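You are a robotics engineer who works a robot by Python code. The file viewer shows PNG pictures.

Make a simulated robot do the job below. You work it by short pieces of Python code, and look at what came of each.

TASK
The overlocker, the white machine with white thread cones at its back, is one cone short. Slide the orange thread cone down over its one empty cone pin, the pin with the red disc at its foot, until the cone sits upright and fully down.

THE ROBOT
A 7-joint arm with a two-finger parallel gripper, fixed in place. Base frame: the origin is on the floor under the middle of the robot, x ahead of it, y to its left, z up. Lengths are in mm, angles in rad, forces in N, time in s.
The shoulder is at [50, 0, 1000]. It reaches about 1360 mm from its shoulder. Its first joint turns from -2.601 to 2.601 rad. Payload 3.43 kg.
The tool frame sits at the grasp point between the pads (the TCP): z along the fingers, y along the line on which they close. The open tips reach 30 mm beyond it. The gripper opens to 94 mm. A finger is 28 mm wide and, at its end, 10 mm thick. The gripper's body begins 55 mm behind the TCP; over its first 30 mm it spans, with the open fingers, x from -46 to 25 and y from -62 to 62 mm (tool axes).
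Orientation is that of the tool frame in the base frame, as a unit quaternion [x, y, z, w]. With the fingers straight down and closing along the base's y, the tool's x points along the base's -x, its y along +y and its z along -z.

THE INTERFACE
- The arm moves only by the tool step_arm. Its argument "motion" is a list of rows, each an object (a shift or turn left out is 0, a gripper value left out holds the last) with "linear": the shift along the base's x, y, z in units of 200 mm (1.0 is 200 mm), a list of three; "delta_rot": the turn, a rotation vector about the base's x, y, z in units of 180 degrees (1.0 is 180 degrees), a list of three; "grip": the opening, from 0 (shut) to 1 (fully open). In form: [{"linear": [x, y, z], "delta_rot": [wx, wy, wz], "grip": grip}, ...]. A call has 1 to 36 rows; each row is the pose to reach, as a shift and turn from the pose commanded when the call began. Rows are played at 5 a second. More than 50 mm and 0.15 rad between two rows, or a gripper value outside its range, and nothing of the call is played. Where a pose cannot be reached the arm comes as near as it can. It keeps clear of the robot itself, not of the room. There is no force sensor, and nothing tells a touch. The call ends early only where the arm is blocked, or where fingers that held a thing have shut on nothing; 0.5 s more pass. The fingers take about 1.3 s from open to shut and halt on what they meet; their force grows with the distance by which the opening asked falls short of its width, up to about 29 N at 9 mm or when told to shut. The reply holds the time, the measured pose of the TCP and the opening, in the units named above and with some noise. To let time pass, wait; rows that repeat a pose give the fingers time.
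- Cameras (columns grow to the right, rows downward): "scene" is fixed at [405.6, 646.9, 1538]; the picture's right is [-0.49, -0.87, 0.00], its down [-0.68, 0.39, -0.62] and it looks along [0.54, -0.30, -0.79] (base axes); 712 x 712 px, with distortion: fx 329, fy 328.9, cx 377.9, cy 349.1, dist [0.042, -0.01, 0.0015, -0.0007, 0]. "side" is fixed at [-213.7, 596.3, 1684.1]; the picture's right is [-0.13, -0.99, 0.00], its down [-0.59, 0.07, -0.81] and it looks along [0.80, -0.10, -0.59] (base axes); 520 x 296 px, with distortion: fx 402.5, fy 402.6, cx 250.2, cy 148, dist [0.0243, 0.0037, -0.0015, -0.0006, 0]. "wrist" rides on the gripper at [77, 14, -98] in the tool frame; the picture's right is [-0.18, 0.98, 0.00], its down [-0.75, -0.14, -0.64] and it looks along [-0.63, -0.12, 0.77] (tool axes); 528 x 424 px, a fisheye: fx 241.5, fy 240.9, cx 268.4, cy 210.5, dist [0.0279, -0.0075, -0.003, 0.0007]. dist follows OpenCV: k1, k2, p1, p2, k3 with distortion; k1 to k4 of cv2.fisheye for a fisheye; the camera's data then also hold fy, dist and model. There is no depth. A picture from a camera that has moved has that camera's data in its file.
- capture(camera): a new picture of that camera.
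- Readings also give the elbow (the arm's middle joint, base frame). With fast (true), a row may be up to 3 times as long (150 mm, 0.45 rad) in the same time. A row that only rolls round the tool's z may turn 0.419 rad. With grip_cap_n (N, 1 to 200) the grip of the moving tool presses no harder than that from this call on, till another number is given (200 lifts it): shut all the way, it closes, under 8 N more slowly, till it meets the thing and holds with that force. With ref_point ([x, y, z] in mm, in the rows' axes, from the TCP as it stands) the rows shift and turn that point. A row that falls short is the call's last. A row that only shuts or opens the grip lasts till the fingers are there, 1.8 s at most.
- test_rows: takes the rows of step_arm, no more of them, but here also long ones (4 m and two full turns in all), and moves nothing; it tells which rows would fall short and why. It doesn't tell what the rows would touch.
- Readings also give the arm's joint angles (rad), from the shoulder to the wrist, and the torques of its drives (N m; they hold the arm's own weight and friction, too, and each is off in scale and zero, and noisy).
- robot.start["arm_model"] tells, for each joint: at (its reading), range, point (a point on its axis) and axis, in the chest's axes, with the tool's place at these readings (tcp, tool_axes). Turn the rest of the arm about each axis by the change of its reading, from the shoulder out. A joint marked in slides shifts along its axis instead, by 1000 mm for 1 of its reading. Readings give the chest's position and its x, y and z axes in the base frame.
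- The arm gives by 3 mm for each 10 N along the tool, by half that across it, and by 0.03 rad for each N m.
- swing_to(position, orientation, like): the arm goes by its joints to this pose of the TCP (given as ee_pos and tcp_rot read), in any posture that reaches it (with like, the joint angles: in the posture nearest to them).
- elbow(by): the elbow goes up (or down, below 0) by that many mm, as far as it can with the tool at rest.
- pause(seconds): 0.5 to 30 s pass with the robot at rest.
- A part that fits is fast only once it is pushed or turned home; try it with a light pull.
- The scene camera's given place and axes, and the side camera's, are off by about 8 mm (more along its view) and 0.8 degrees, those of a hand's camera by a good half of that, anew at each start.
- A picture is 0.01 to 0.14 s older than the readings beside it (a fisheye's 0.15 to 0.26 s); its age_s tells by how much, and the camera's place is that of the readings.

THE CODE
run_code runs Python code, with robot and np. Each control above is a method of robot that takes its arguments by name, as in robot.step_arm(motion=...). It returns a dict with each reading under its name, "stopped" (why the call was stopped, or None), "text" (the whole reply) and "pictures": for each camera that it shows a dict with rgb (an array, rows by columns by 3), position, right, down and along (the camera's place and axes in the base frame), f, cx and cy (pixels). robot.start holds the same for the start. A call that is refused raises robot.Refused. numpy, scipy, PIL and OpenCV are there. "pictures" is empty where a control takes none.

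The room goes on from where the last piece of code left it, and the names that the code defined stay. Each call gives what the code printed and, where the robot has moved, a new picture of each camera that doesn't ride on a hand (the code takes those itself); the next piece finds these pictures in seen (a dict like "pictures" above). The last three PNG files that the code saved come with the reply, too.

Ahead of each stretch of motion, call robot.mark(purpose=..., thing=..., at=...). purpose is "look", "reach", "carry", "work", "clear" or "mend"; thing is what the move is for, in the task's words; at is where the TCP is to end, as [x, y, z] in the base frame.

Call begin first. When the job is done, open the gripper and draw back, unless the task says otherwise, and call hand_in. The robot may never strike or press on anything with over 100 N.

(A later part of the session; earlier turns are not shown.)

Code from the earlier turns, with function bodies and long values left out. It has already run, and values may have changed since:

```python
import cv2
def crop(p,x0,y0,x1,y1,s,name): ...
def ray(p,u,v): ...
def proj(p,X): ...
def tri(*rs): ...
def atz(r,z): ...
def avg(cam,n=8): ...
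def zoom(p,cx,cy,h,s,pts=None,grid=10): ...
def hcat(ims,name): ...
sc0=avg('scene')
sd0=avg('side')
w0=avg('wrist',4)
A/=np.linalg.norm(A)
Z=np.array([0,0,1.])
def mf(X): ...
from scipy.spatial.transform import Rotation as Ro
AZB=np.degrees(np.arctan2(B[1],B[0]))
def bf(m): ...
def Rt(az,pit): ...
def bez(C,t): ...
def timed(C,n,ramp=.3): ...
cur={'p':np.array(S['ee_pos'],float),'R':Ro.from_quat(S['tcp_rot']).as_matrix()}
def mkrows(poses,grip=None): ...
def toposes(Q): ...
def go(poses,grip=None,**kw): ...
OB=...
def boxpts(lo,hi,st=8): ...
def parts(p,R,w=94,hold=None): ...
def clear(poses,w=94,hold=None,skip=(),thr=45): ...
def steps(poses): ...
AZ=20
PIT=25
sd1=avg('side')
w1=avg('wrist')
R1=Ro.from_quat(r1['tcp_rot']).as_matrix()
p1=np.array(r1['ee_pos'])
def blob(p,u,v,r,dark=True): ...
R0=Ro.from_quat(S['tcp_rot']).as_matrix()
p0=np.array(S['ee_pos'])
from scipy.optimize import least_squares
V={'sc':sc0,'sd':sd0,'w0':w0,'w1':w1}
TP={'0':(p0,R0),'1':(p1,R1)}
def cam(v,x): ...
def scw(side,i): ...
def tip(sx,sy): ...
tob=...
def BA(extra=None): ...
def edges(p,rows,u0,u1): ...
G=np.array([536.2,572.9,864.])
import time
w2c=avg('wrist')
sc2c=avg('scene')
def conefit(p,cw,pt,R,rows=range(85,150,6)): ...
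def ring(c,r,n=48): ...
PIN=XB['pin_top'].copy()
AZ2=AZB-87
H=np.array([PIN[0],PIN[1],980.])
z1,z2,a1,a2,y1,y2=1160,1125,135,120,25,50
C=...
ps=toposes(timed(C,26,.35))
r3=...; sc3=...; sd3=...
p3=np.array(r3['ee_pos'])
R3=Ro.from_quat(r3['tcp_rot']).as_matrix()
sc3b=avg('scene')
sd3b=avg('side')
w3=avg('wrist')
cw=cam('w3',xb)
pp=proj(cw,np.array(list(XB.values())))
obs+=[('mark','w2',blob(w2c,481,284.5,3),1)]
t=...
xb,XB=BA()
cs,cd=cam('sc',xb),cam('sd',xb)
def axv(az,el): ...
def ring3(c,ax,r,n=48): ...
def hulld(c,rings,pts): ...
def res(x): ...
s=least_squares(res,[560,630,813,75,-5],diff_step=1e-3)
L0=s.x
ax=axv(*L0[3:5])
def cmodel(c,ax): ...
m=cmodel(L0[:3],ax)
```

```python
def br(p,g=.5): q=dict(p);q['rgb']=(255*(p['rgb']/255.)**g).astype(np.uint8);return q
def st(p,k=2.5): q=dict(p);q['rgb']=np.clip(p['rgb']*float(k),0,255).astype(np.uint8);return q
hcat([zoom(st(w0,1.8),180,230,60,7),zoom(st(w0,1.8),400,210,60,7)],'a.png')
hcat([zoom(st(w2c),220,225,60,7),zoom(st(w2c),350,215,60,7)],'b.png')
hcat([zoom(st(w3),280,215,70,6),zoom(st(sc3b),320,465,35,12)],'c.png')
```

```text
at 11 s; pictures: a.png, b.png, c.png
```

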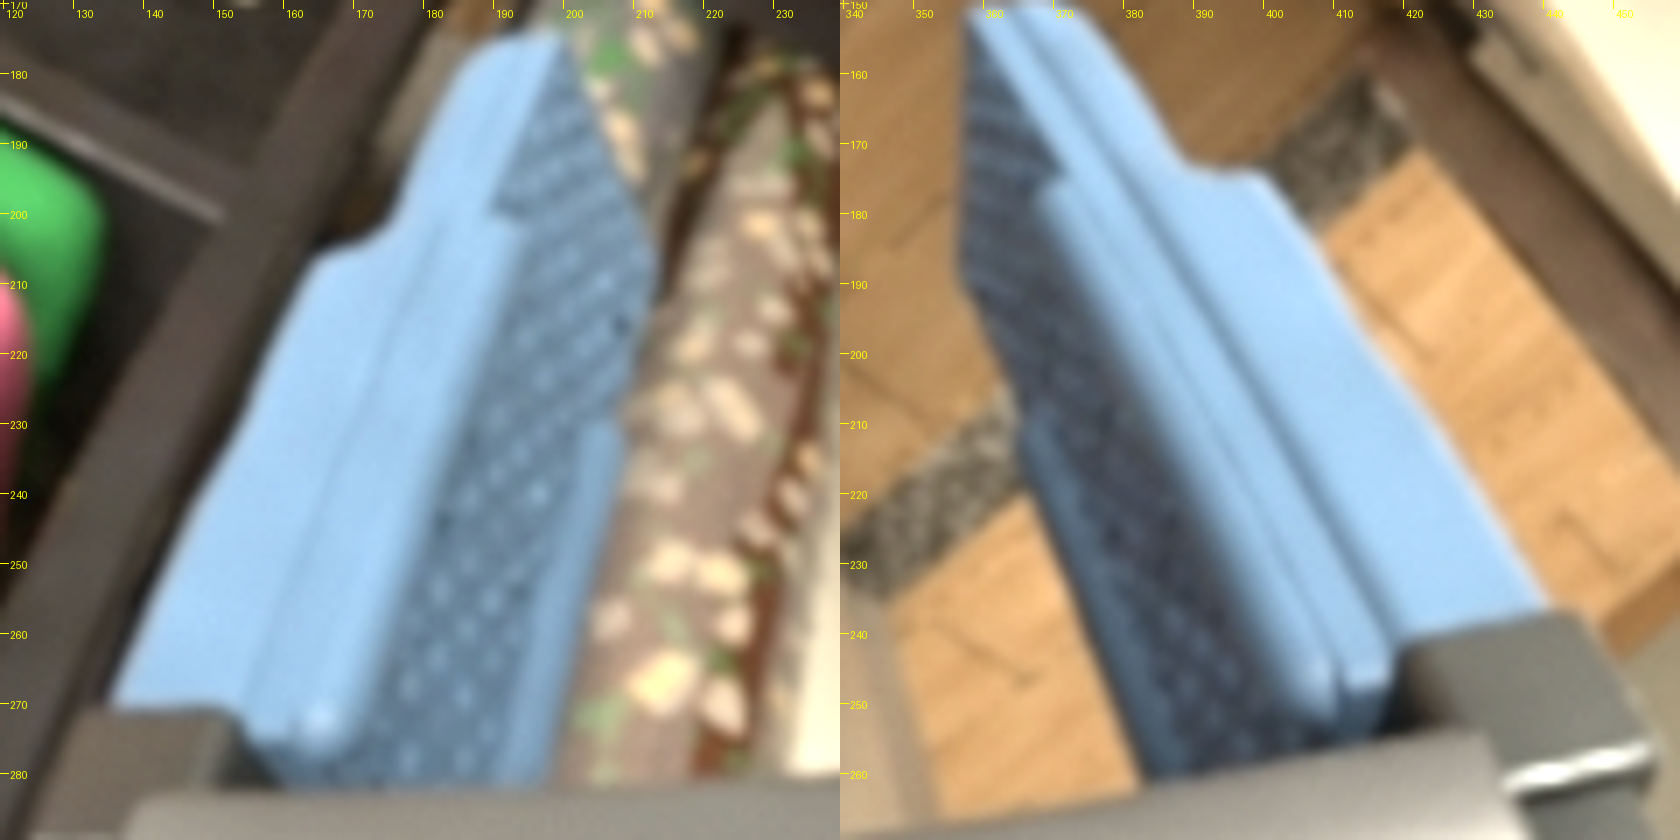

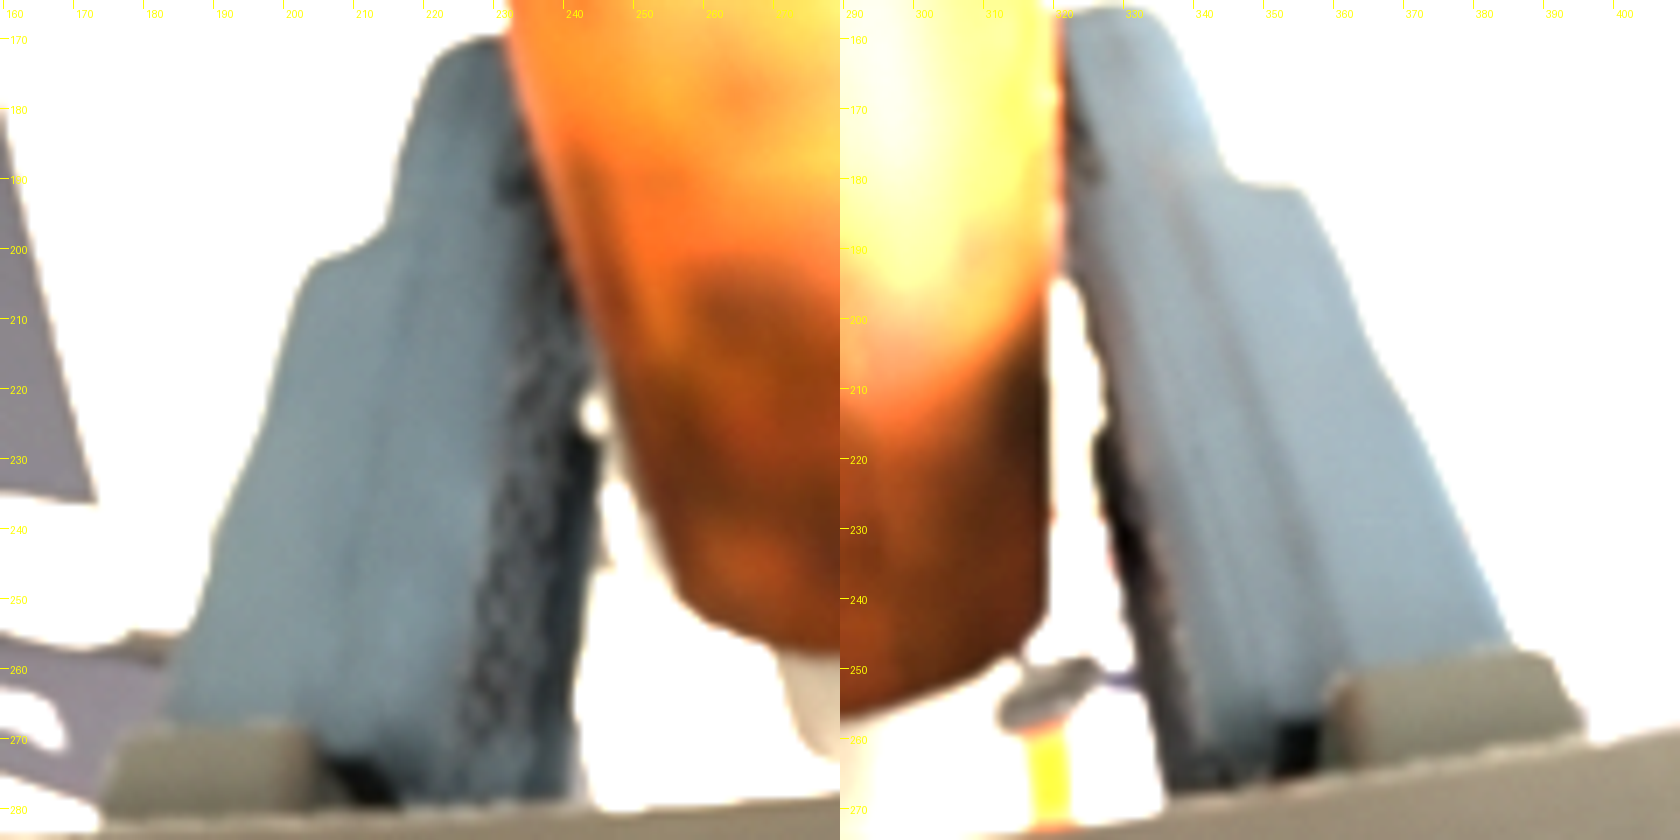

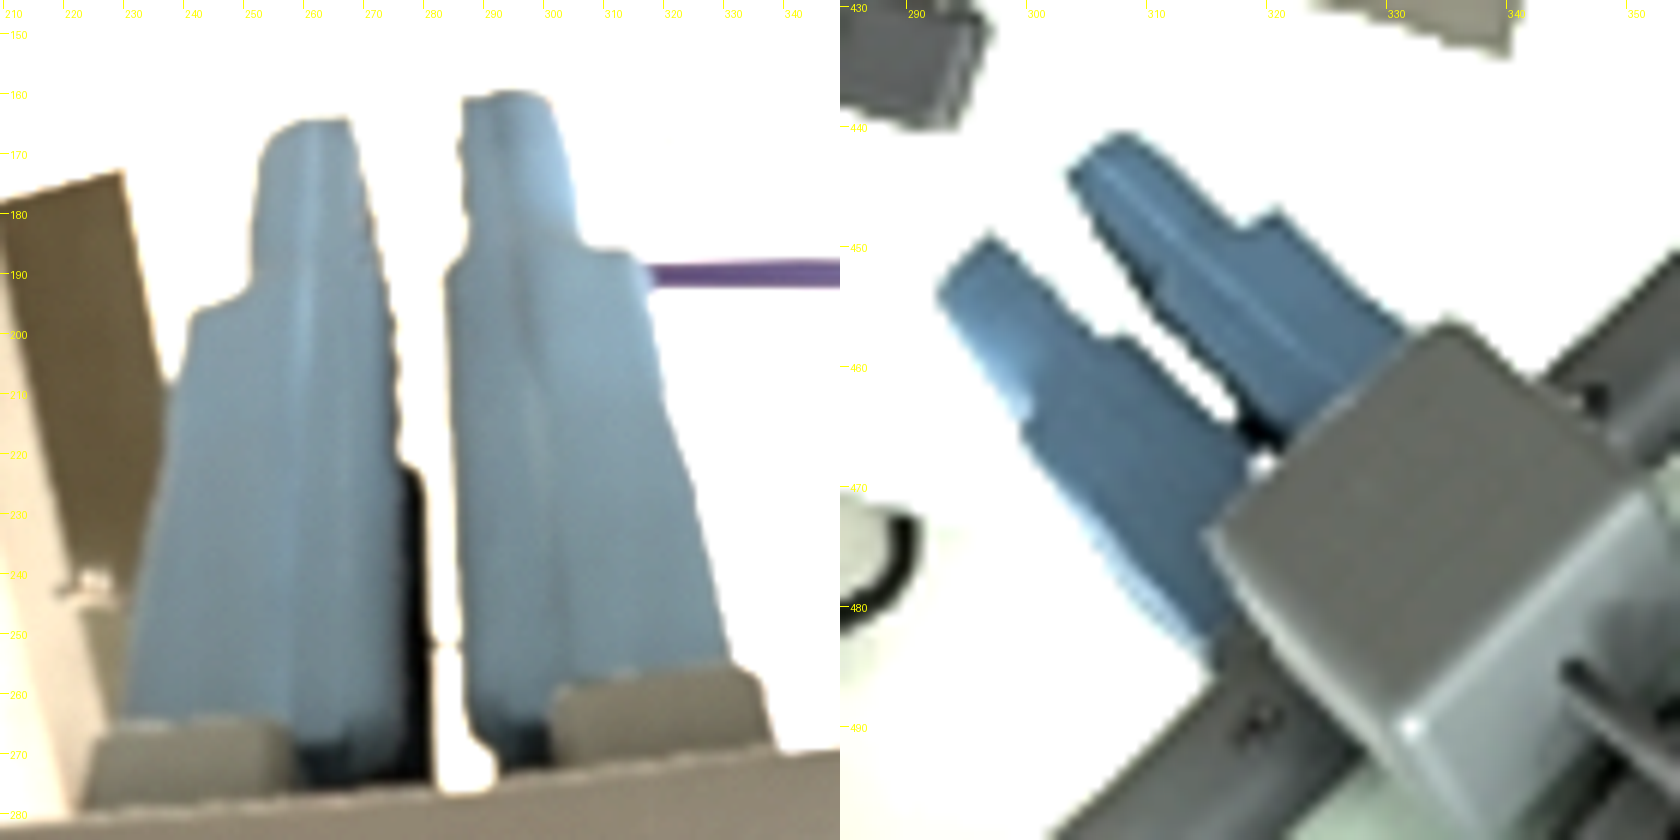

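```python
cw0=cam('w0',xb)
for q,y in[((189,200),-47.5),((371.5,174.5),47.5),((193.5,202),-45),((367.5,177),45),((208.5,231),-45),((365.3,211),45),((199.5,174.5),-47.5),((357,151),47.5)]:
    o,d=ray(cw0,*q);o=R0.T@(o-p0);d=R0.T@d;print(q,(o+d*(y-o[1])/d[1]).round(1))
hcat([zoom(br(sc0),208,515,50,7),zoom(br(w1),388,85,40,8),zoom(br(w2c),407,118,40,8)],'a.png')
bx=np.array([[x,y,z] for x in(55,102) for y in(-8,36) for z in(-128,-85)])
hcat([zoom(br(sc0),475,150,30,12,proj(cs,p0+bx@R0.T)),zoom(br(sd1),252,268,22,16,proj(cd,p1+bx@R1.T)),zoom(br(sd3b),203,195,22,16,proj(cd,p3+bx@R3.T))],'b.png')
```

```text
(189, 200) [ 12.  -47.5   1.6]
(371.5, 174.5) [13.9 47.5 -1.2]
(193.5, 202) [ 10.8 -45.    0.8]
(367.5, 177) [13.6 45.  -2.5]
(208.5, 231) [-12.8 -45.    2.1]
(365.3, 211) [-7.3 45.  -3.7]
(199.5, 174.5) [ 12.5 -47.5  26.7]
(357, 151) [14.1 47.5 24. ]
at 11 s; pictures: a.png
```

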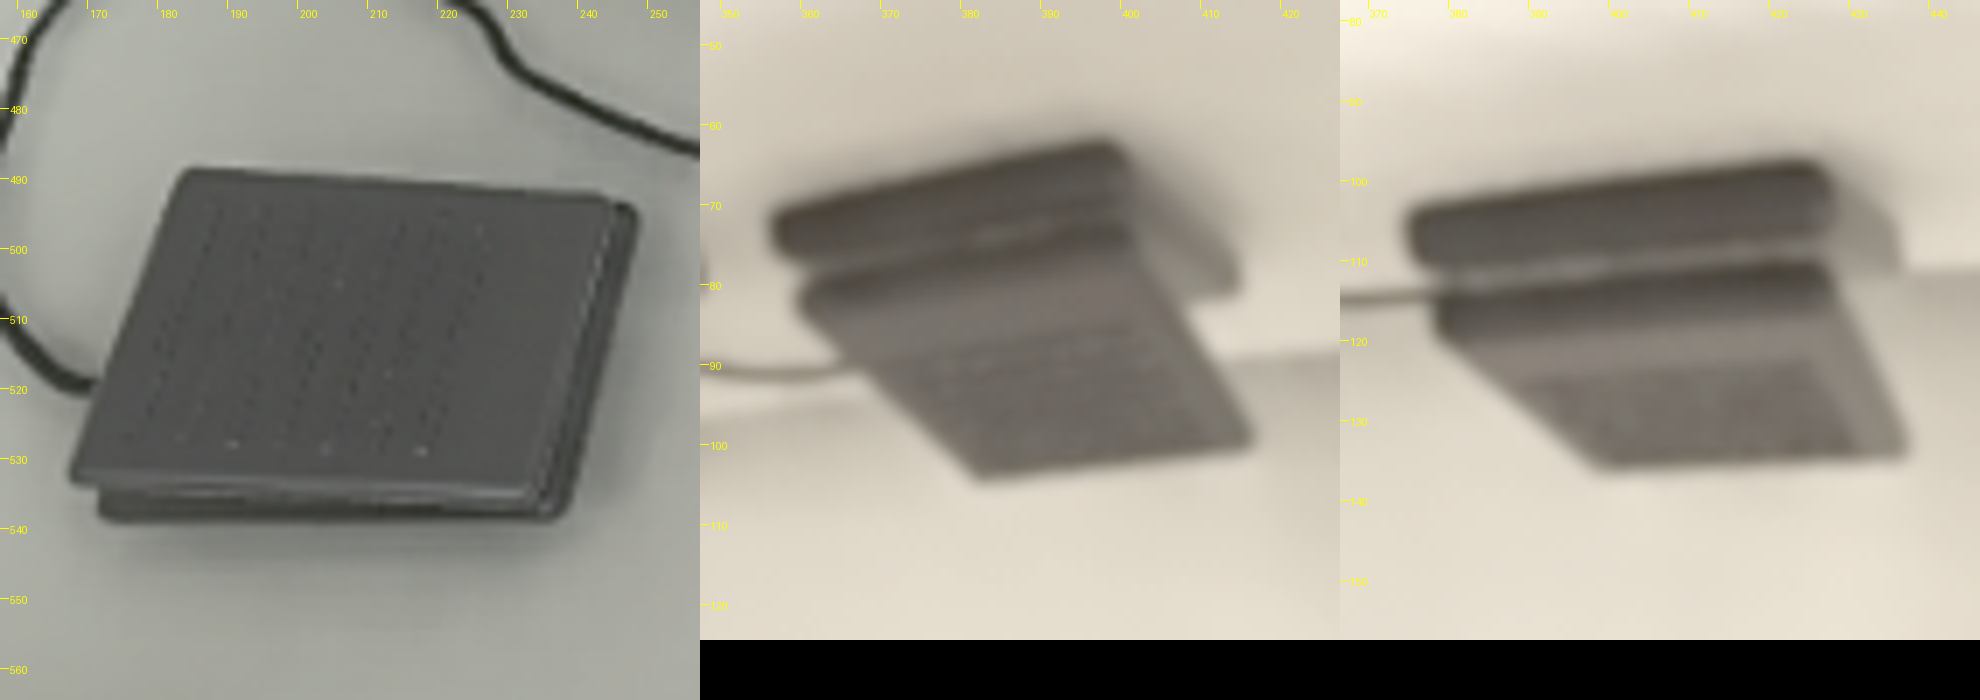

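View /workdir/runs/start0/b.png

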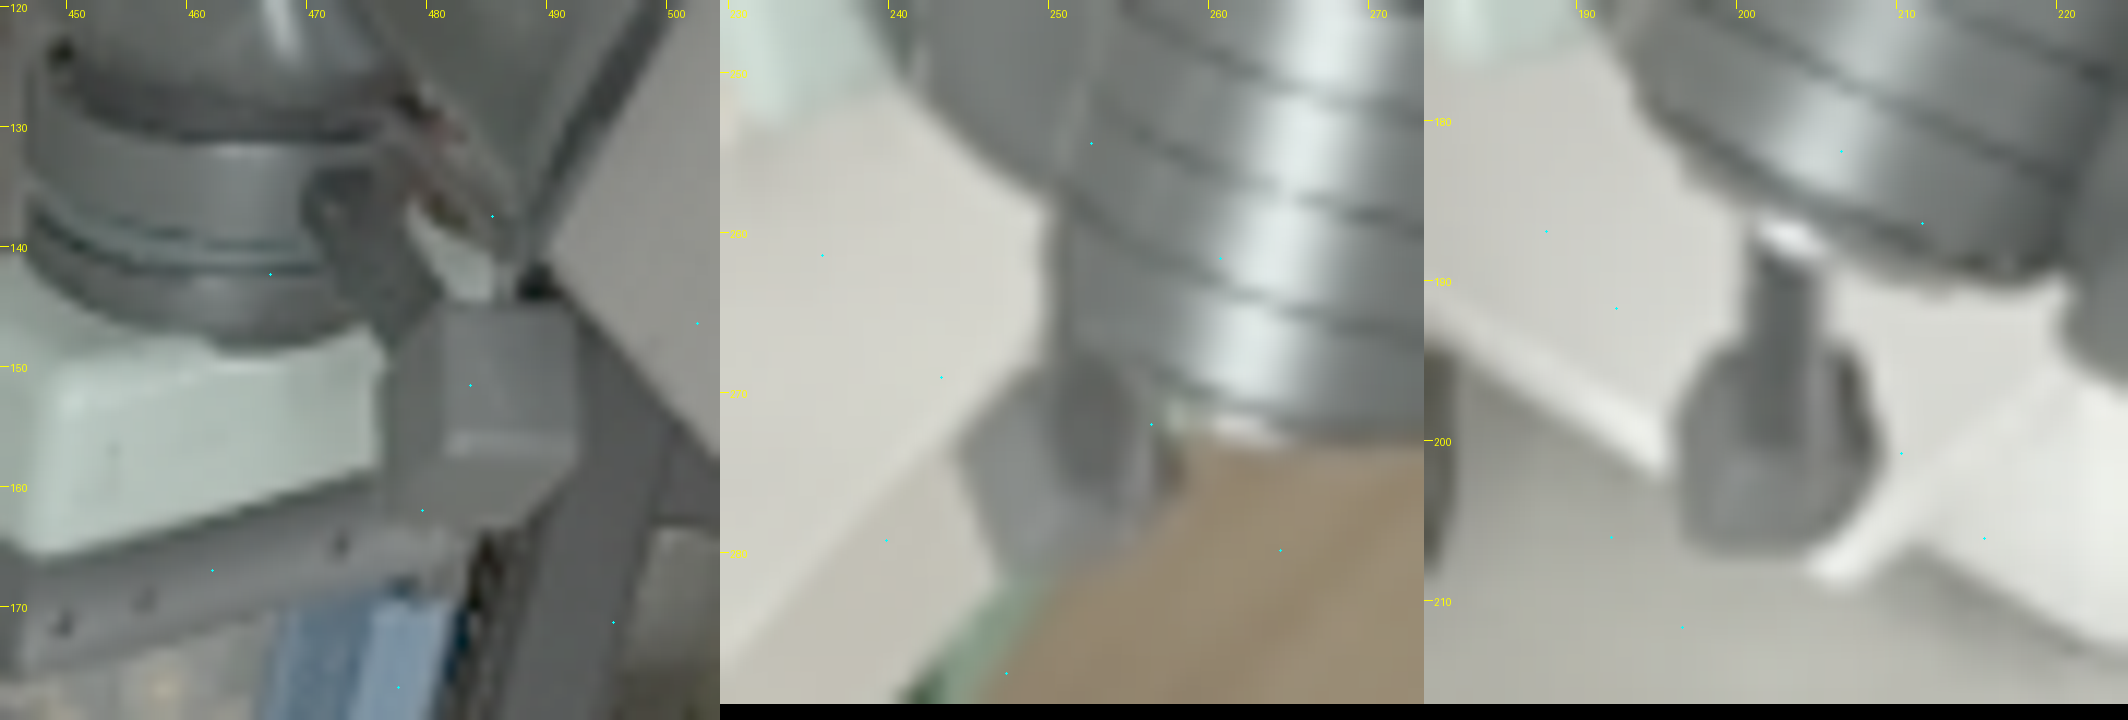

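```python
for a,b,c in[((184,488.6),(382,104.7),(399,136.5)),((167.3,532.5),(417,100.5),(437.7,135)),((244.5,493),(359.5,83),(378,120)),((234,535),(402,77),(428,116))]:
    X,e=tri(ray(cs,*a),ray(cam('w1',xb),*b),ray(cam('w2',xb),*c));print(mf(X).round(0),e)
for h in(62,70):
  for pit in(104,109,114):
    R=Rt(L0[3],pit);K=L0[:3]+h*ax;G2=K-14*R[:,2]
    print(h,pit,G2.round(1),'lowest',parts(G2,R)[0]['fing'][:,2].min().round(1));clear([(G2,R)],76,skip=('cone',))
    print(robot.test_rows(motion=mkrows([(G2-120*R[:,2],R),(G2,R)]))['text'])
```

```text
[176.  40. 840.] [0.2, 1.2, 1.3]
[249.  20. 840.] [0.2, 1.0, 0.9]
[147. -66. 810.] [0.3, 1.4, 1.2]
[220. -88. 812.] [0.4, 0.2, 0.5]
62 104 [584.2 697.8 821.6] lowest 789.1
boom length 924 924 [(('fing', 'table'), (6, 0)), (('gbody', 'ext'), (7, 0)), (('fing', 'ext'), (21, 0)), (('wrist', 'wheel'), (36, 0)), (('neck', 'wheel'), (40, 0))]
every row is in reach
62 109 [584.5 698.9 821.2] lowest 788.3
boom length 941 941 [(('fing', 'table'), (5, 0)), (('gbody', 'ext'), (10, 0)), (('fing', 'ext'), (24, 0)), (('wrist', 'wheel'), (27, 0)), (('neck', 'wheel'), (31, 0)), (('gbody', 'm2'), (41, 0))]
would fall short: row 1, 2 (row 1: the arm would meet the robot's body; short by 11.0 mm and 0.105 rad; another posture of the arm reaches the last pose)
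62 114 [584.8 700.  820.8] lowest 787.7
boom length 957 957 [(('fing', 'table'), (5, 0)), (('gbody', 'ext'), (13, 0)), (('wrist', 'wheel'), (19, 0)), (('neck', 'wheel'), (23, 0)), (('fing', 'ext'), (27, 0)), (('gbody', 'm2'), (37, 0)), (('wrist', 'm2'), (40, 0)), (('gbody', 'pedal'), (43, 0)), (('neck', 'm2'), (44, 0))]
would fall short: row 1, 2 (row 1: the arm would meet the robot's body; short by 23.0 mm and 0.227 rad; no clear posture reaches the last pose from here; it does with the tool turned by [0.227, 0.105, -0.07] rad about the base axes)
70 104 [586.4 705.5 821. ] lowest 788.5
boom length 932 932 [(('fing', 'table'), (6, 0)), (('gbody', 'ext'), (11, 0)), (('fing', 'ext'), (25, 0)), (('wrist', 'wheel'), (32, 0)), (('neck', 'wheel'), (36, 0)), (('gbody', 'm2'), (42, 0))]
every row is in reach
70 109 [586.7 706.6 820.7] lowest 787.7
boom length 948 948 [(('fing', 'table'), (5, 0)), (('gbody', 'ext'), (14, 0)), (('wrist', 'wheel'), (23, 0)), (('neck', 'wheel'), (27, 0)), (('fing', 'ext'), (28, 0)), (('gbody', 'm2'), (37, 0)), (('gbody', 'pedal'), (44, 0)), (('wrist', 'm2'), (44, 0))]
would fall short: row 1, 2 (row 1: the arm would meet the robot's body; short by 11.0 mm and 0.105 rad; another posture of the arm reaches the last pose)
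70 114 [587.1 707.7 820.2] lowest 787.1
boom length 965 965 [(('fing', 'table'), (4, 0)), (('wrist', 'wheel'), (15, 0)), (('gbody', 'ext'), (17, 0)), (('neck', 'wheel'), (21, 0)), (('fing', 'ext'), (31, 0)), (('gbody', 'm2'), (33, 0)), (('wrist', 'm2'), (36, 0)), (('gbody', 'pedal'), (37, 0)), (('neck', 'm2'), (40, 0))]
would fall short: row 1, 2 (row 1: the arm would meet the robot's body; short by 23.0 mm and 0.227 rad; no clear posture reaches the last pose from here; it does with the tool turned by [0.227, 0.105, -0.07] rad about the base axes)
at 11 s; pictures: scene, side
```

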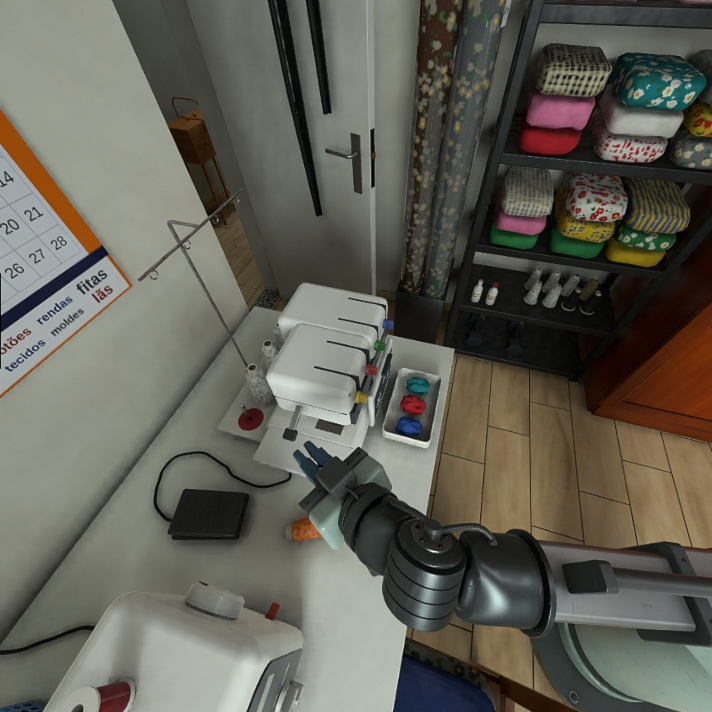

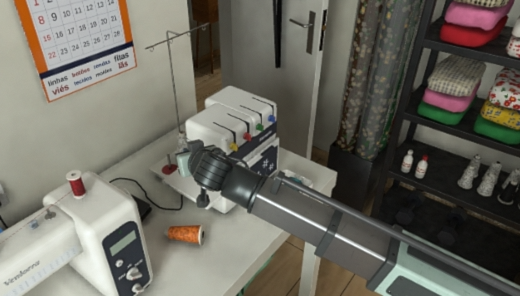

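```python
OB.pop('pedal',None)
for i in range(6):
    t0,t1=i/6,(i+1)/6;OB['pedal%d'%i]=([146+29*t0,-88 if i==0 else -70+110*t0,783],[252,-70+110*t1+3,812+29*t1])
_parts=parts
cR=np.array([[-0.18,0.98,0],[-0.75,-0.14,-0.64],[-0.63,-0.12,0.77]])
CAMB=np.array([80,10,-97])+boxpts([-15,-15,-28],[15,15,0],5)@cR
def parts(p,R,w=94,hold=None):
    out,L=_parts(p,R,w,None);out['cam']=p+CAMB@R.T
    out['gbody']=p+np.r_[boxpts([-26,-62,-115],[26,62,-55]),boxpts([-50,-20,-100],[-25,20,-55])]@R.T
    if hold is not None:
        c,a=hold;out['held']=p+np.concatenate([ring3(c+h*a,a,r,24) for h,r in[(0,12),(0,20),(0,30.5),(15,25),(30,25),(45,25),(60,25),(80,25),(98,25),(111,12)]])@R.T
    return out,L
hcat([zoom(br(sc0),475,150,30,12,proj(cs,p0+CAMB@R0.T)),zoom(br(sd1),252,268,22,16,proj(cd,p1+CAMB@R1.T))],'d.png')
K=L0[:3]+66*ax
for pit in(106,108,109,110,111,112):
    R=Rt(L0[3],pit);G2=K-14*R[:,2]
    print(pit,robot.test_rows(motion=mkrows([(G2+[0,0,60],Rt(L0[3],103)),(G2,R)]))['text'])
az3=np.degrees(np.arctan2(R3[1,2],R3[0,2]));pit3=np.degrees(np.arcsin(-R3[2,2]));print(az3,pit3,mf(p3))
pre2=K-14*Rt(L0[3],108)[:,2]+[0,0,62]+12*axv(L0[3],0)
C=[[*p3,az3,pit3],[*bf([160,-235,1030]),45,62],[*(pre2+[0,0,60]),L0[3],96],[*pre2,L0[3],103]]
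Q=timed(C,18,.35);ps=toposes(Q);steps(ps);clear(ps,78,skip=('cone',))
print(robot.test_rows(motion=mkrows(ps))['text'])
```

```text
106 every row is in reach
108 every row is in reach
109 every row is in reach
110 every row is in reach
111 every row is in reach
112 would fall short: row 2 (row 2: the arm would meet the robot's body; short by 4.0 mm and 0.017 rad; no clear posture reaches the last pose from here; it does with the tool turned by [-0.07, -0.227, 0.105] rad about the base axes)
16.10644250243557 24.975757779033238 [ 126.81089063 -254.2013533  1082.1       ]
max step 17.9 0.13673211235103155
boom length 717 940 [(('fing', 'ext'), (20, 14)), (('gbody', 'wheel'), (27, 16)), (('wrist', 'wheel'), (33, 17)), (('neck', 'wheel'), (34, 17)), (('fing', 'lever'), (36, 7)), (('gbody', 'lever'), (38, 14))]
every row is in reach
at 11 s; pictures: scene, side, d.png
```

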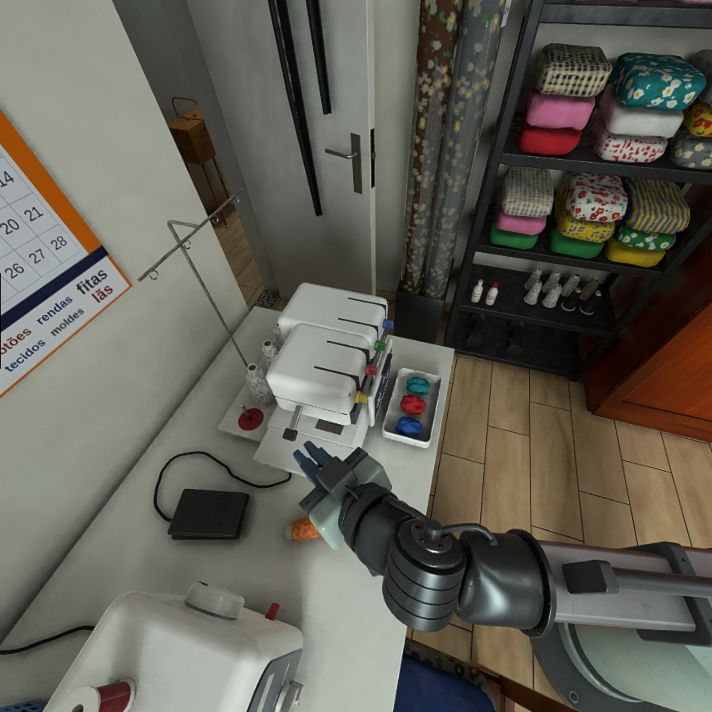

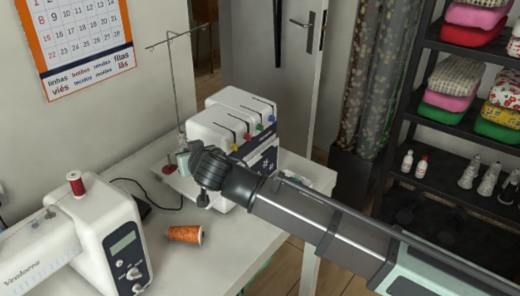

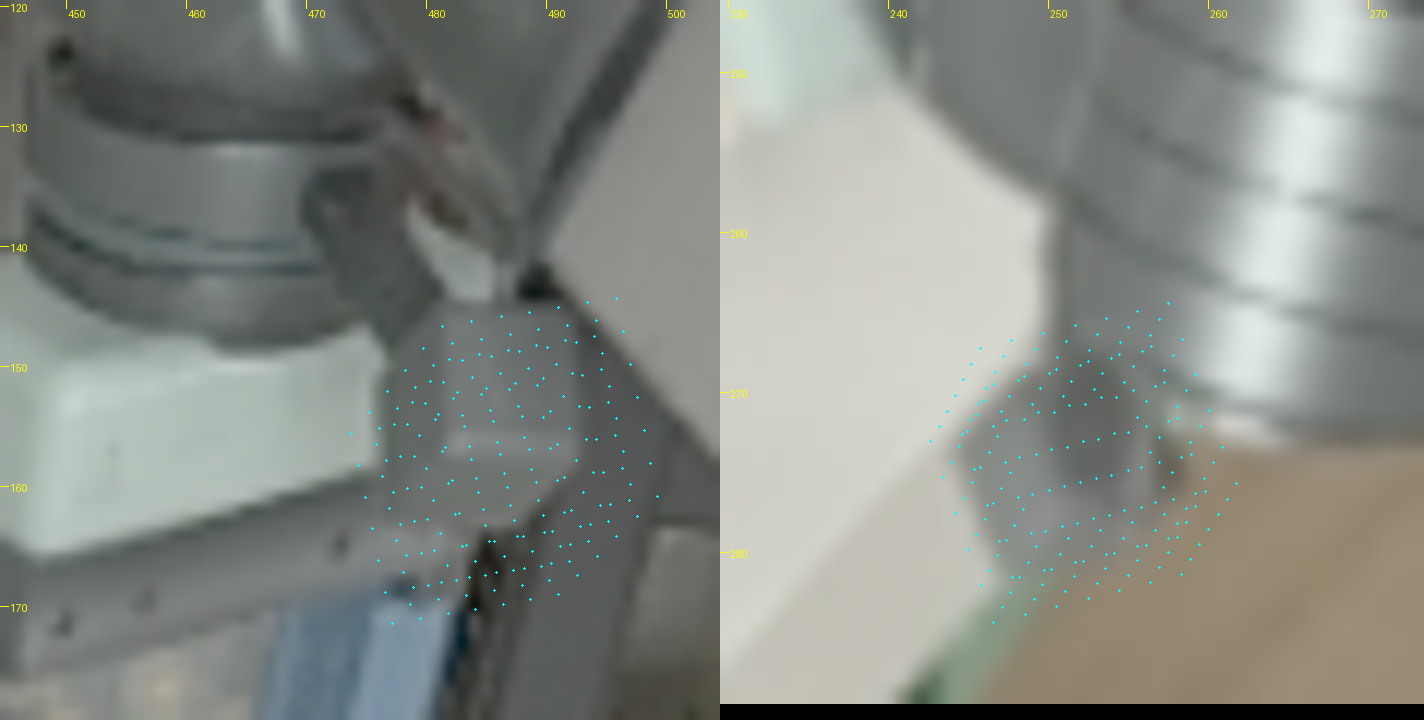

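```python
def go(poses,grip=None,**kw):
    r=robot.step_arm(motion=mkrows(poses,grip),**kw)
    cur['p'],cur['R']=poses[-1][0].copy(),poses[-1][1].copy()
    print(r['text']);print('stopped',r['stopped'],'err',(np.array(r['ee_pos'])-cur['p']).round(1),np.degrees(Ro.from_matrix(Ro.from_quat(r['tcp_rot']).as_matrix()@cur['R'].T).as_rotvec()).round(2))
    if r['stopped']: cur['p'],cur['R']=np.array(r['ee_pos']),Ro.from_quat(r['tcp_rot']).as_matrix()
    return r
def look(t,r):
    time.sleep(.3)
    TP[t]=(np.array(r['ee_pos']),Ro.from_quat(r['tcp_rot']).as_matrix());a,b=avg('scene'),avg('side');V['w'+t]=avg('wrist')
    return a,b,V['w'+t],cam('w'+t,xb)
robot.mark(purpose='mend',thing='orange thread cone',at=(K-14*Rt(L0[3],109)[:,2]).tolist())
r4=go(ps,np.minimum(.83,np.linspace(.2,1.1,len(ps))),grip_cap_n=200)
sc4,sd4,w4,c4=look('4',r4)
zoom(w4,264,190,200,3,proj(c4,cmodel(L0[:3],ax)),grid=20).save('a.png')
hcat([zoom(sc4,270,540,90,4),zoom(sd4,186,215,45,8,proj(cd,cmodel(L0[:3],ax)))],'b.png')
```

```text
time_s: 15.2
ee_pos: [587.9, 713.3, 882.5]
tcp_rot: [-0.597, 0.794, -0.068, -0.089]
width: 78.6
joint angles: [-0.942, 1.653, 0.202, 0.237, -0.082, -1.864, -0.365]
joint torques: [-0.73, 30.58, 3.94, -0.31, -0.31, 0.33, 0.46]
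elbow: [544.1, 675.9, 1070.5]
joints allow a turn about the tool's z of: [3.316, -2.618]
chest position: [1.7, -0.1, 999.6]
chest axes: [[1.0, 0.0, 0.0], [0.0, 1.0, 0.0], [0.0, 0.0, 1.0]]
stopped None err [-1.  -0.8 -0.5] [ 0.1  -0.13  0.05]
at 15 s; pictures: scene, side, a.png, b.png
```

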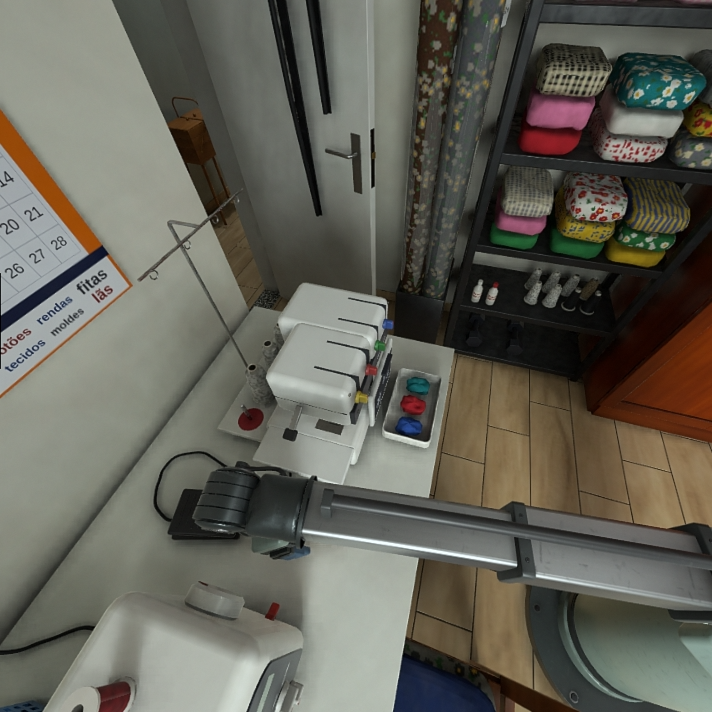

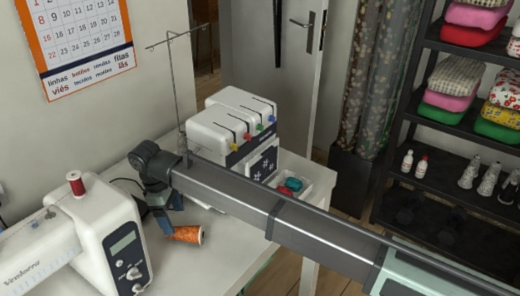

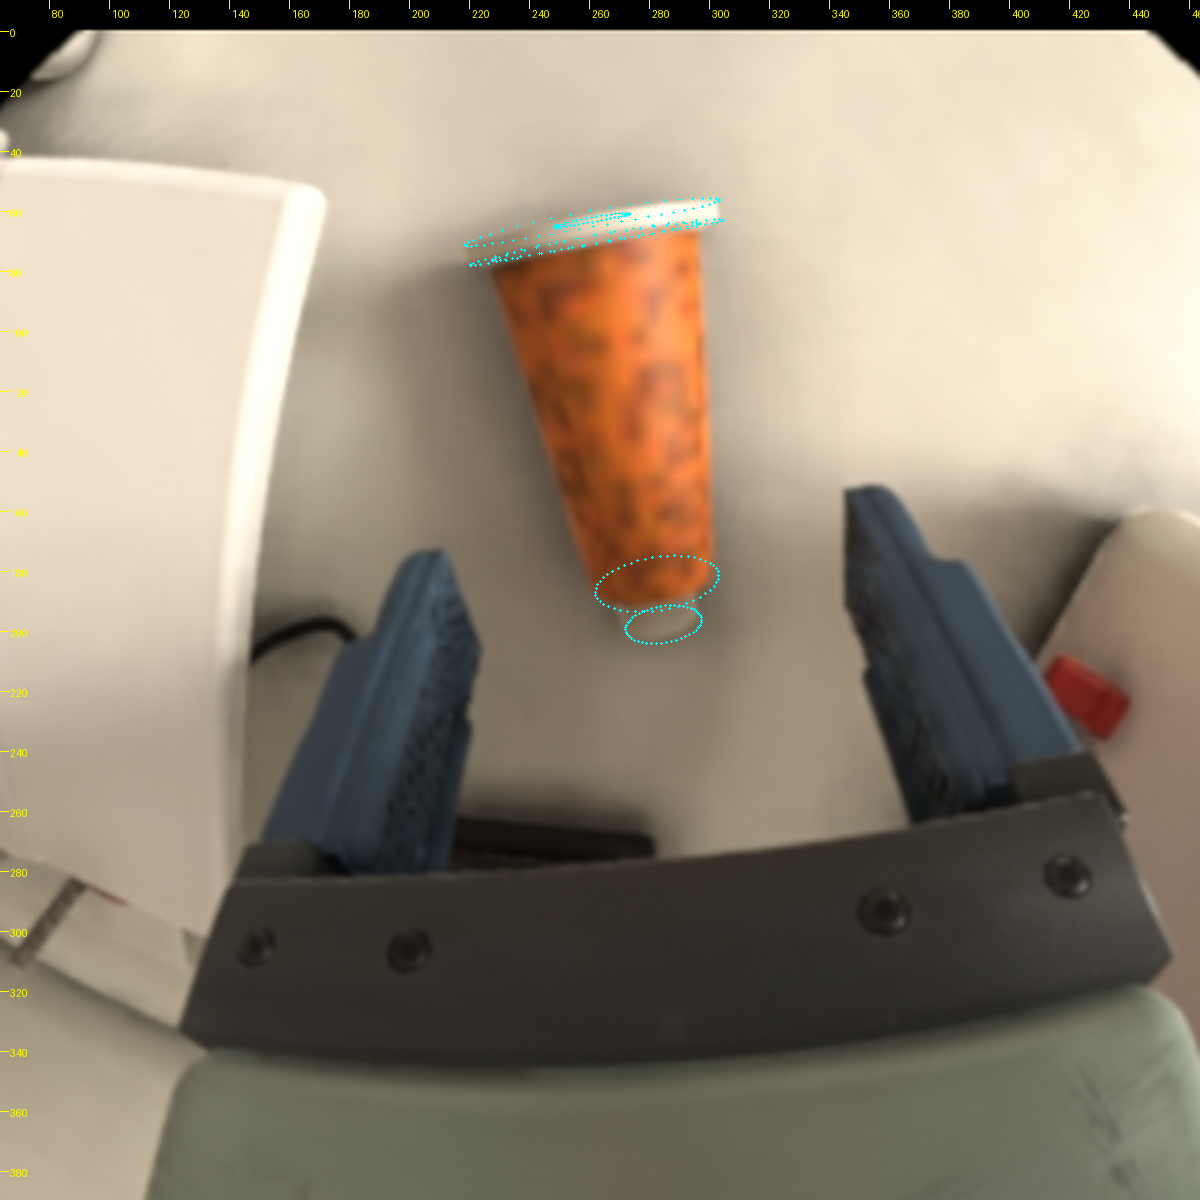

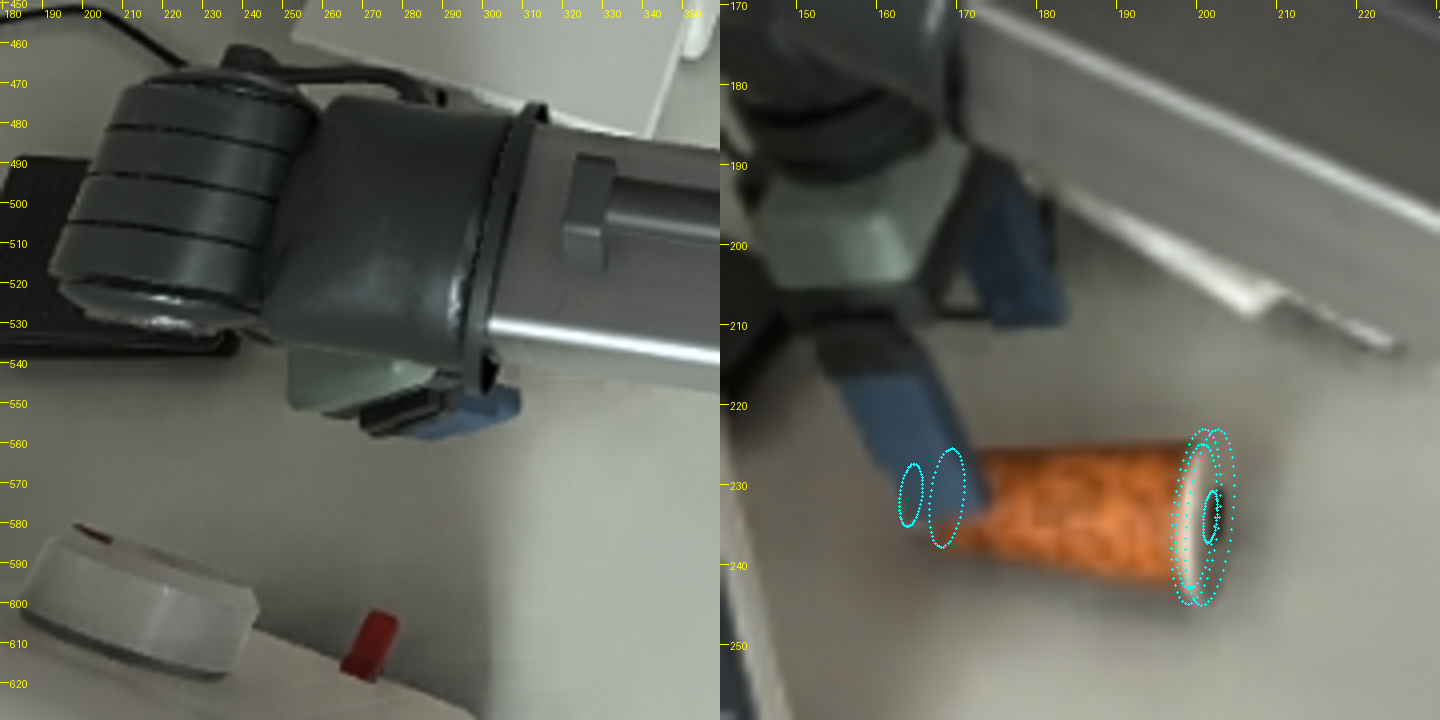

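```python
from scipy.ndimage import map_coordinates
def sil(p,c,rings,span=4,n=70,keep=None):
    # subpixel outline points of the orange thread near the predicted outline
    h=cv2.convexHull(proj(c,np.concatenate(rings)).astype(np.float32))[:,0].astype(float);h=np.r_[h,h[:1]]
    s=np.r_[0,np.cumsum(np.linalg.norm(np.diff(h,axis=0),axis=1))];im=p['rgb'].astype(float);f=im[...,0]-im[...,2];out=[]
    at=lambda t:np.array([np.interp(t%s[-1],s,h[:,0]),np.interp(t%s[-1],s,h[:,1])])
    for t in np.linspace(0,s[-1],n,endpoint=False):
        q=at(t);e=at(t+1)-at(t-1);nn=np.array([e[1],-e[0]])/np.linalg.norm(e)
        if nn@(q-h.mean(0))<0:nn=-nn
        d=np.arange(-span,span+.01,.25);pts=q+np.outer(d,nn)
        if pts.min()<1:continue
        v=map_coordinates(f,pts.T[::-1],order=1)
        if v[0]-v[-1]<25 or im[int(pts[-1,1]),int(pts[-1,0]),0]<70:continue
        i=np.argmax(v<(v[0]+v[-1])/2);x=pts[i]-nn*.125
        if keep is None or keep(x):out.append(x)
    return np.array(out)
SH=np.array([6,25.3,97.5,17.5])
def thr(x,sh=None):
    sh=SH if sh is None else sh;a=axv(*x[3:5]);return [ring3(x[:3]+sh[0]*a,a,sh[1]),ring3(x[:3]+sh[2]*a,a,sh[3])]
def hulld(c,rings,pts):
    pp=proj(c,np.concatenate(rings));h=pp[cv2.convexHull(pp.astype(np.float32),returnPoints=False)[:,0]]
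    e=np.roll(h,-1,0)-h;n=np.c_[e[:,1],-e[:,0]];n/=np.linalg.norm(n,axis=1)[:,None]
    if ((h.mean(0)-h)*n).sum()>0:n=-n
    return ((np.array(pts)[:,None]-h)*n).sum(2).max(1)
U0=np.array([535.3,572.7,784.7,0,90.]);c1,c2=cam('w1',xb),cam('w2',xb)
su=[(c,sil(p,c,thr(U0),sp)) for p,c,sp in[(w1,c1,5),(w2c,c2,7),(sc0,cs,2.5),(sd0,cd,2.5)]]
sl=[(c4,sil(w4,c4,thr(L0),6)),(cs,sil(sc3b,cs,thr(L0),2.5,keep=lambda x:x[0]<305+(x[1]-515)*.6)),(cd,sil(sd3b,cd,thr(L0),2.5))]
def res(x):
    sh=np.r_[6,x[8:11]]
    return np.concatenate([hulld(c,thr(np.r_[x[:3],0,90],sh),q) for c,q in su]+[hulld(c,thr(x[3:8],sh),q) for c,q in sl])
s=least_squares(res,np.r_[U0[:3],L0,SH[1:]],loss='soft_l1',f_scale=.5);print(s.x.round(1),np.abs(s.fun).mean(),[len(q) for c,q in su+sl])
SH=np.r_[6,s.x[8:11]];L1=s.x[3:8];U1=s.x[:3]
def cmodel(c,ax): return np.concatenate([ring3(c+h*ax,ax,r) for h,r in[(0,30.3),(0,8),(6,30.3),SH[:2],SH[2:],(111,11)]])
hcat([zoom(w4,265,130,85,5,proj(c4,cmodel(L1[:3],axv(*L1[3:])))),zoom(w2c,270,150,140,3,proj(c2,cmodel(U1,Z)))],'a.png')
print(proj(c4,XB['pin_top']),proj(c4,XB['ext_c2']))
```

```text
[533.7 573.3 785.7 566.9 635.3 811.7  73.7  -5.5  25.3  96.2  17.4] 0.48474680713891866 [55, 49, 59, 62, 70, 29, 60]
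[[ 66.99480092 311.88685824]] [[164.26640006  47.43129524]]
at 15 s; pictures: a.png
```

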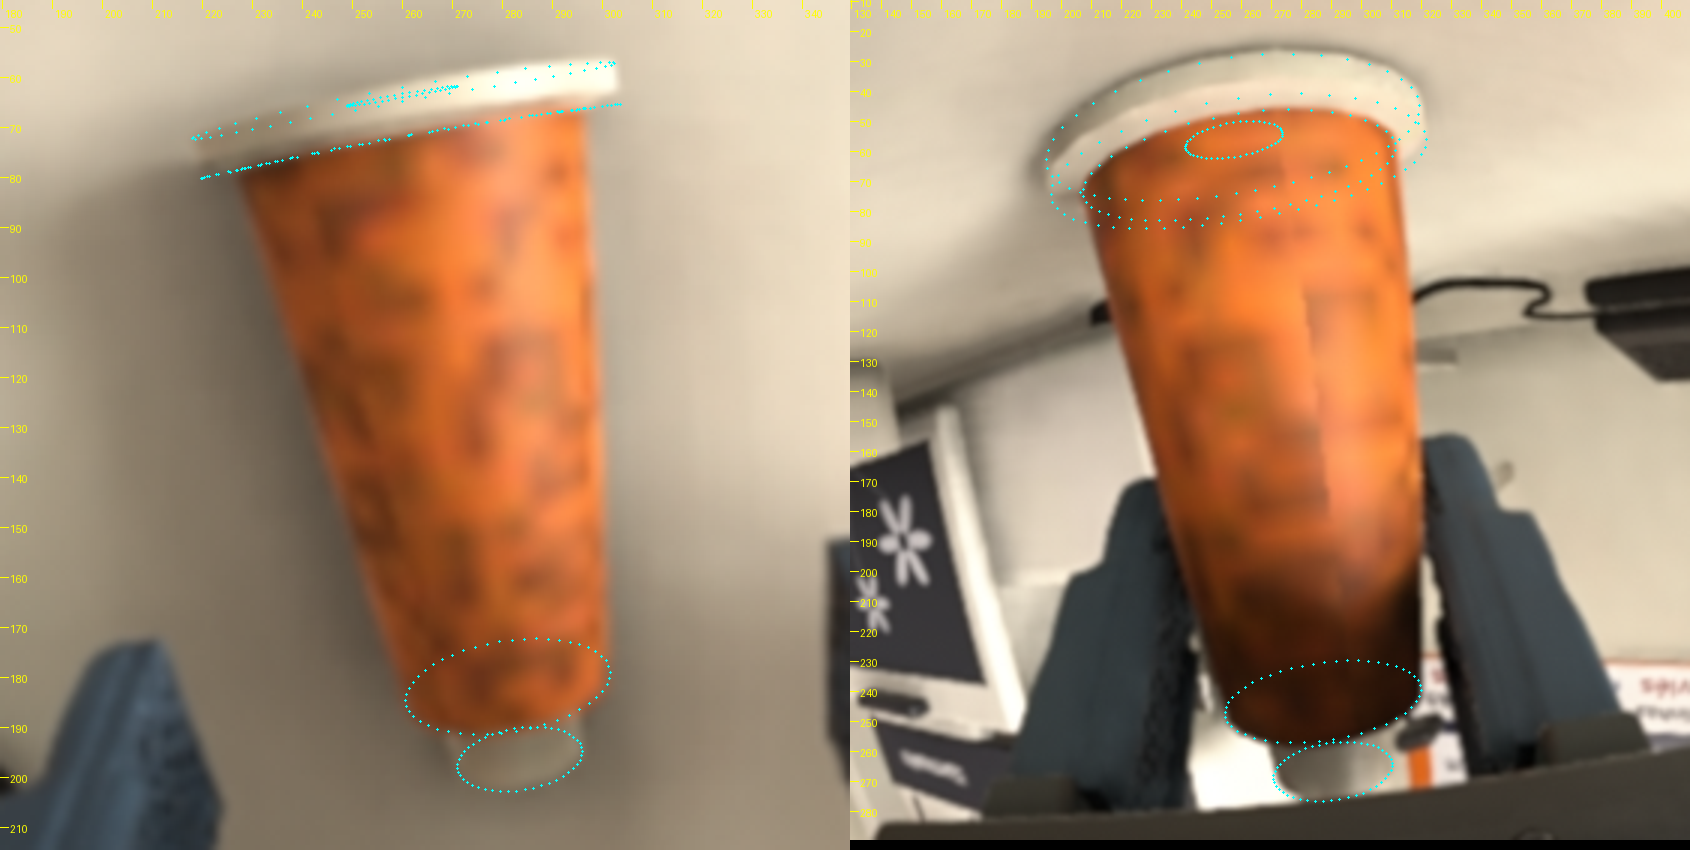

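```python
a1=axv(*L1[3:]);K=L1[:3]+63*a1;AZG=L1[3];PG=109;RG=Rt(AZG,PG)
G2=K+RG[:,2]*(819.8-K[2])/RG[2,2];print(K,G2,RG.T@(K-G2))
C=[[*cur['p'],L0[3],103],[*(G2-28*RG[:,2]),AZG,106.5],[*G2,AZG,PG]]
ps=toposes(timed(C,7,.5));clear(ps,76,skip=('cone',));ps+=[ps[-1]]
t=robot.test_rows(motion=mkrows(ps))['text'];print(t)
if 'every row' in t:
    robot.mark(purpose='mend',thing='orange thread cone',at=G2.tolist())
    r5=go(ps,[.83]*7+[0])
    sc5,sd5,w5,c5=look('5',r5)
    zoom(w5,264,190,200,3,proj(c5,cmodel(L1[:3],a1)),grid=20).save('a.png')
    hcat([zoom(sc5,290,540,60,6),zoom(sd5,176,235,40,9,proj(cd,cmodel(L1[:3],a1)))],'b.png')
```

```text
[584.51532521 695.48596671 805.60549095] [585.89041603 700.17610337 819.8       ] [-0.         -0.         15.01240634]
boom length 940 943 [(('fing', 'table'), (4, 6)), (('gbody', 'ext'), (12, 6)), (('fing', 'ext'), (22, 0)), (('gbody', 'wheel'), (27, 0)), (('wrist', 'wheel'), (27, 3)), (('neck', 'wheel'), (31, 3)), (('gbody', 'lever'), (42, 0))]
every row is in reach
time_s: 18.2
ee_pos: [585.9, 700.2, 819.5]
tcp_rot: [-0.593, 0.788, -0.098, -0.132]
width: 51.5
joint angles: [-0.941, 1.581, 0.204, 0.237, -0.115, -1.89, -0.368]
joint torques: [-1.09, 30.13, 1.29, -2.13, -0.38, 0.11, 0.41]
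elbow: [543.3, 677.9, 1009.5]
joints allow a turn about the tool's z of: [3.316, -2.618]
chest position: [1.7, -0.1, 999.6]
chest axes: [[1.0, 0.0, 0.0], [0.0, 1.0, 0.0], [0.0, 0.0, 1.0]]
stopped None err [ 0.   0.  -0.3] [0.1  0.1  0.25]
at 18 s; pictures: scene, side, a.png, b.png
```

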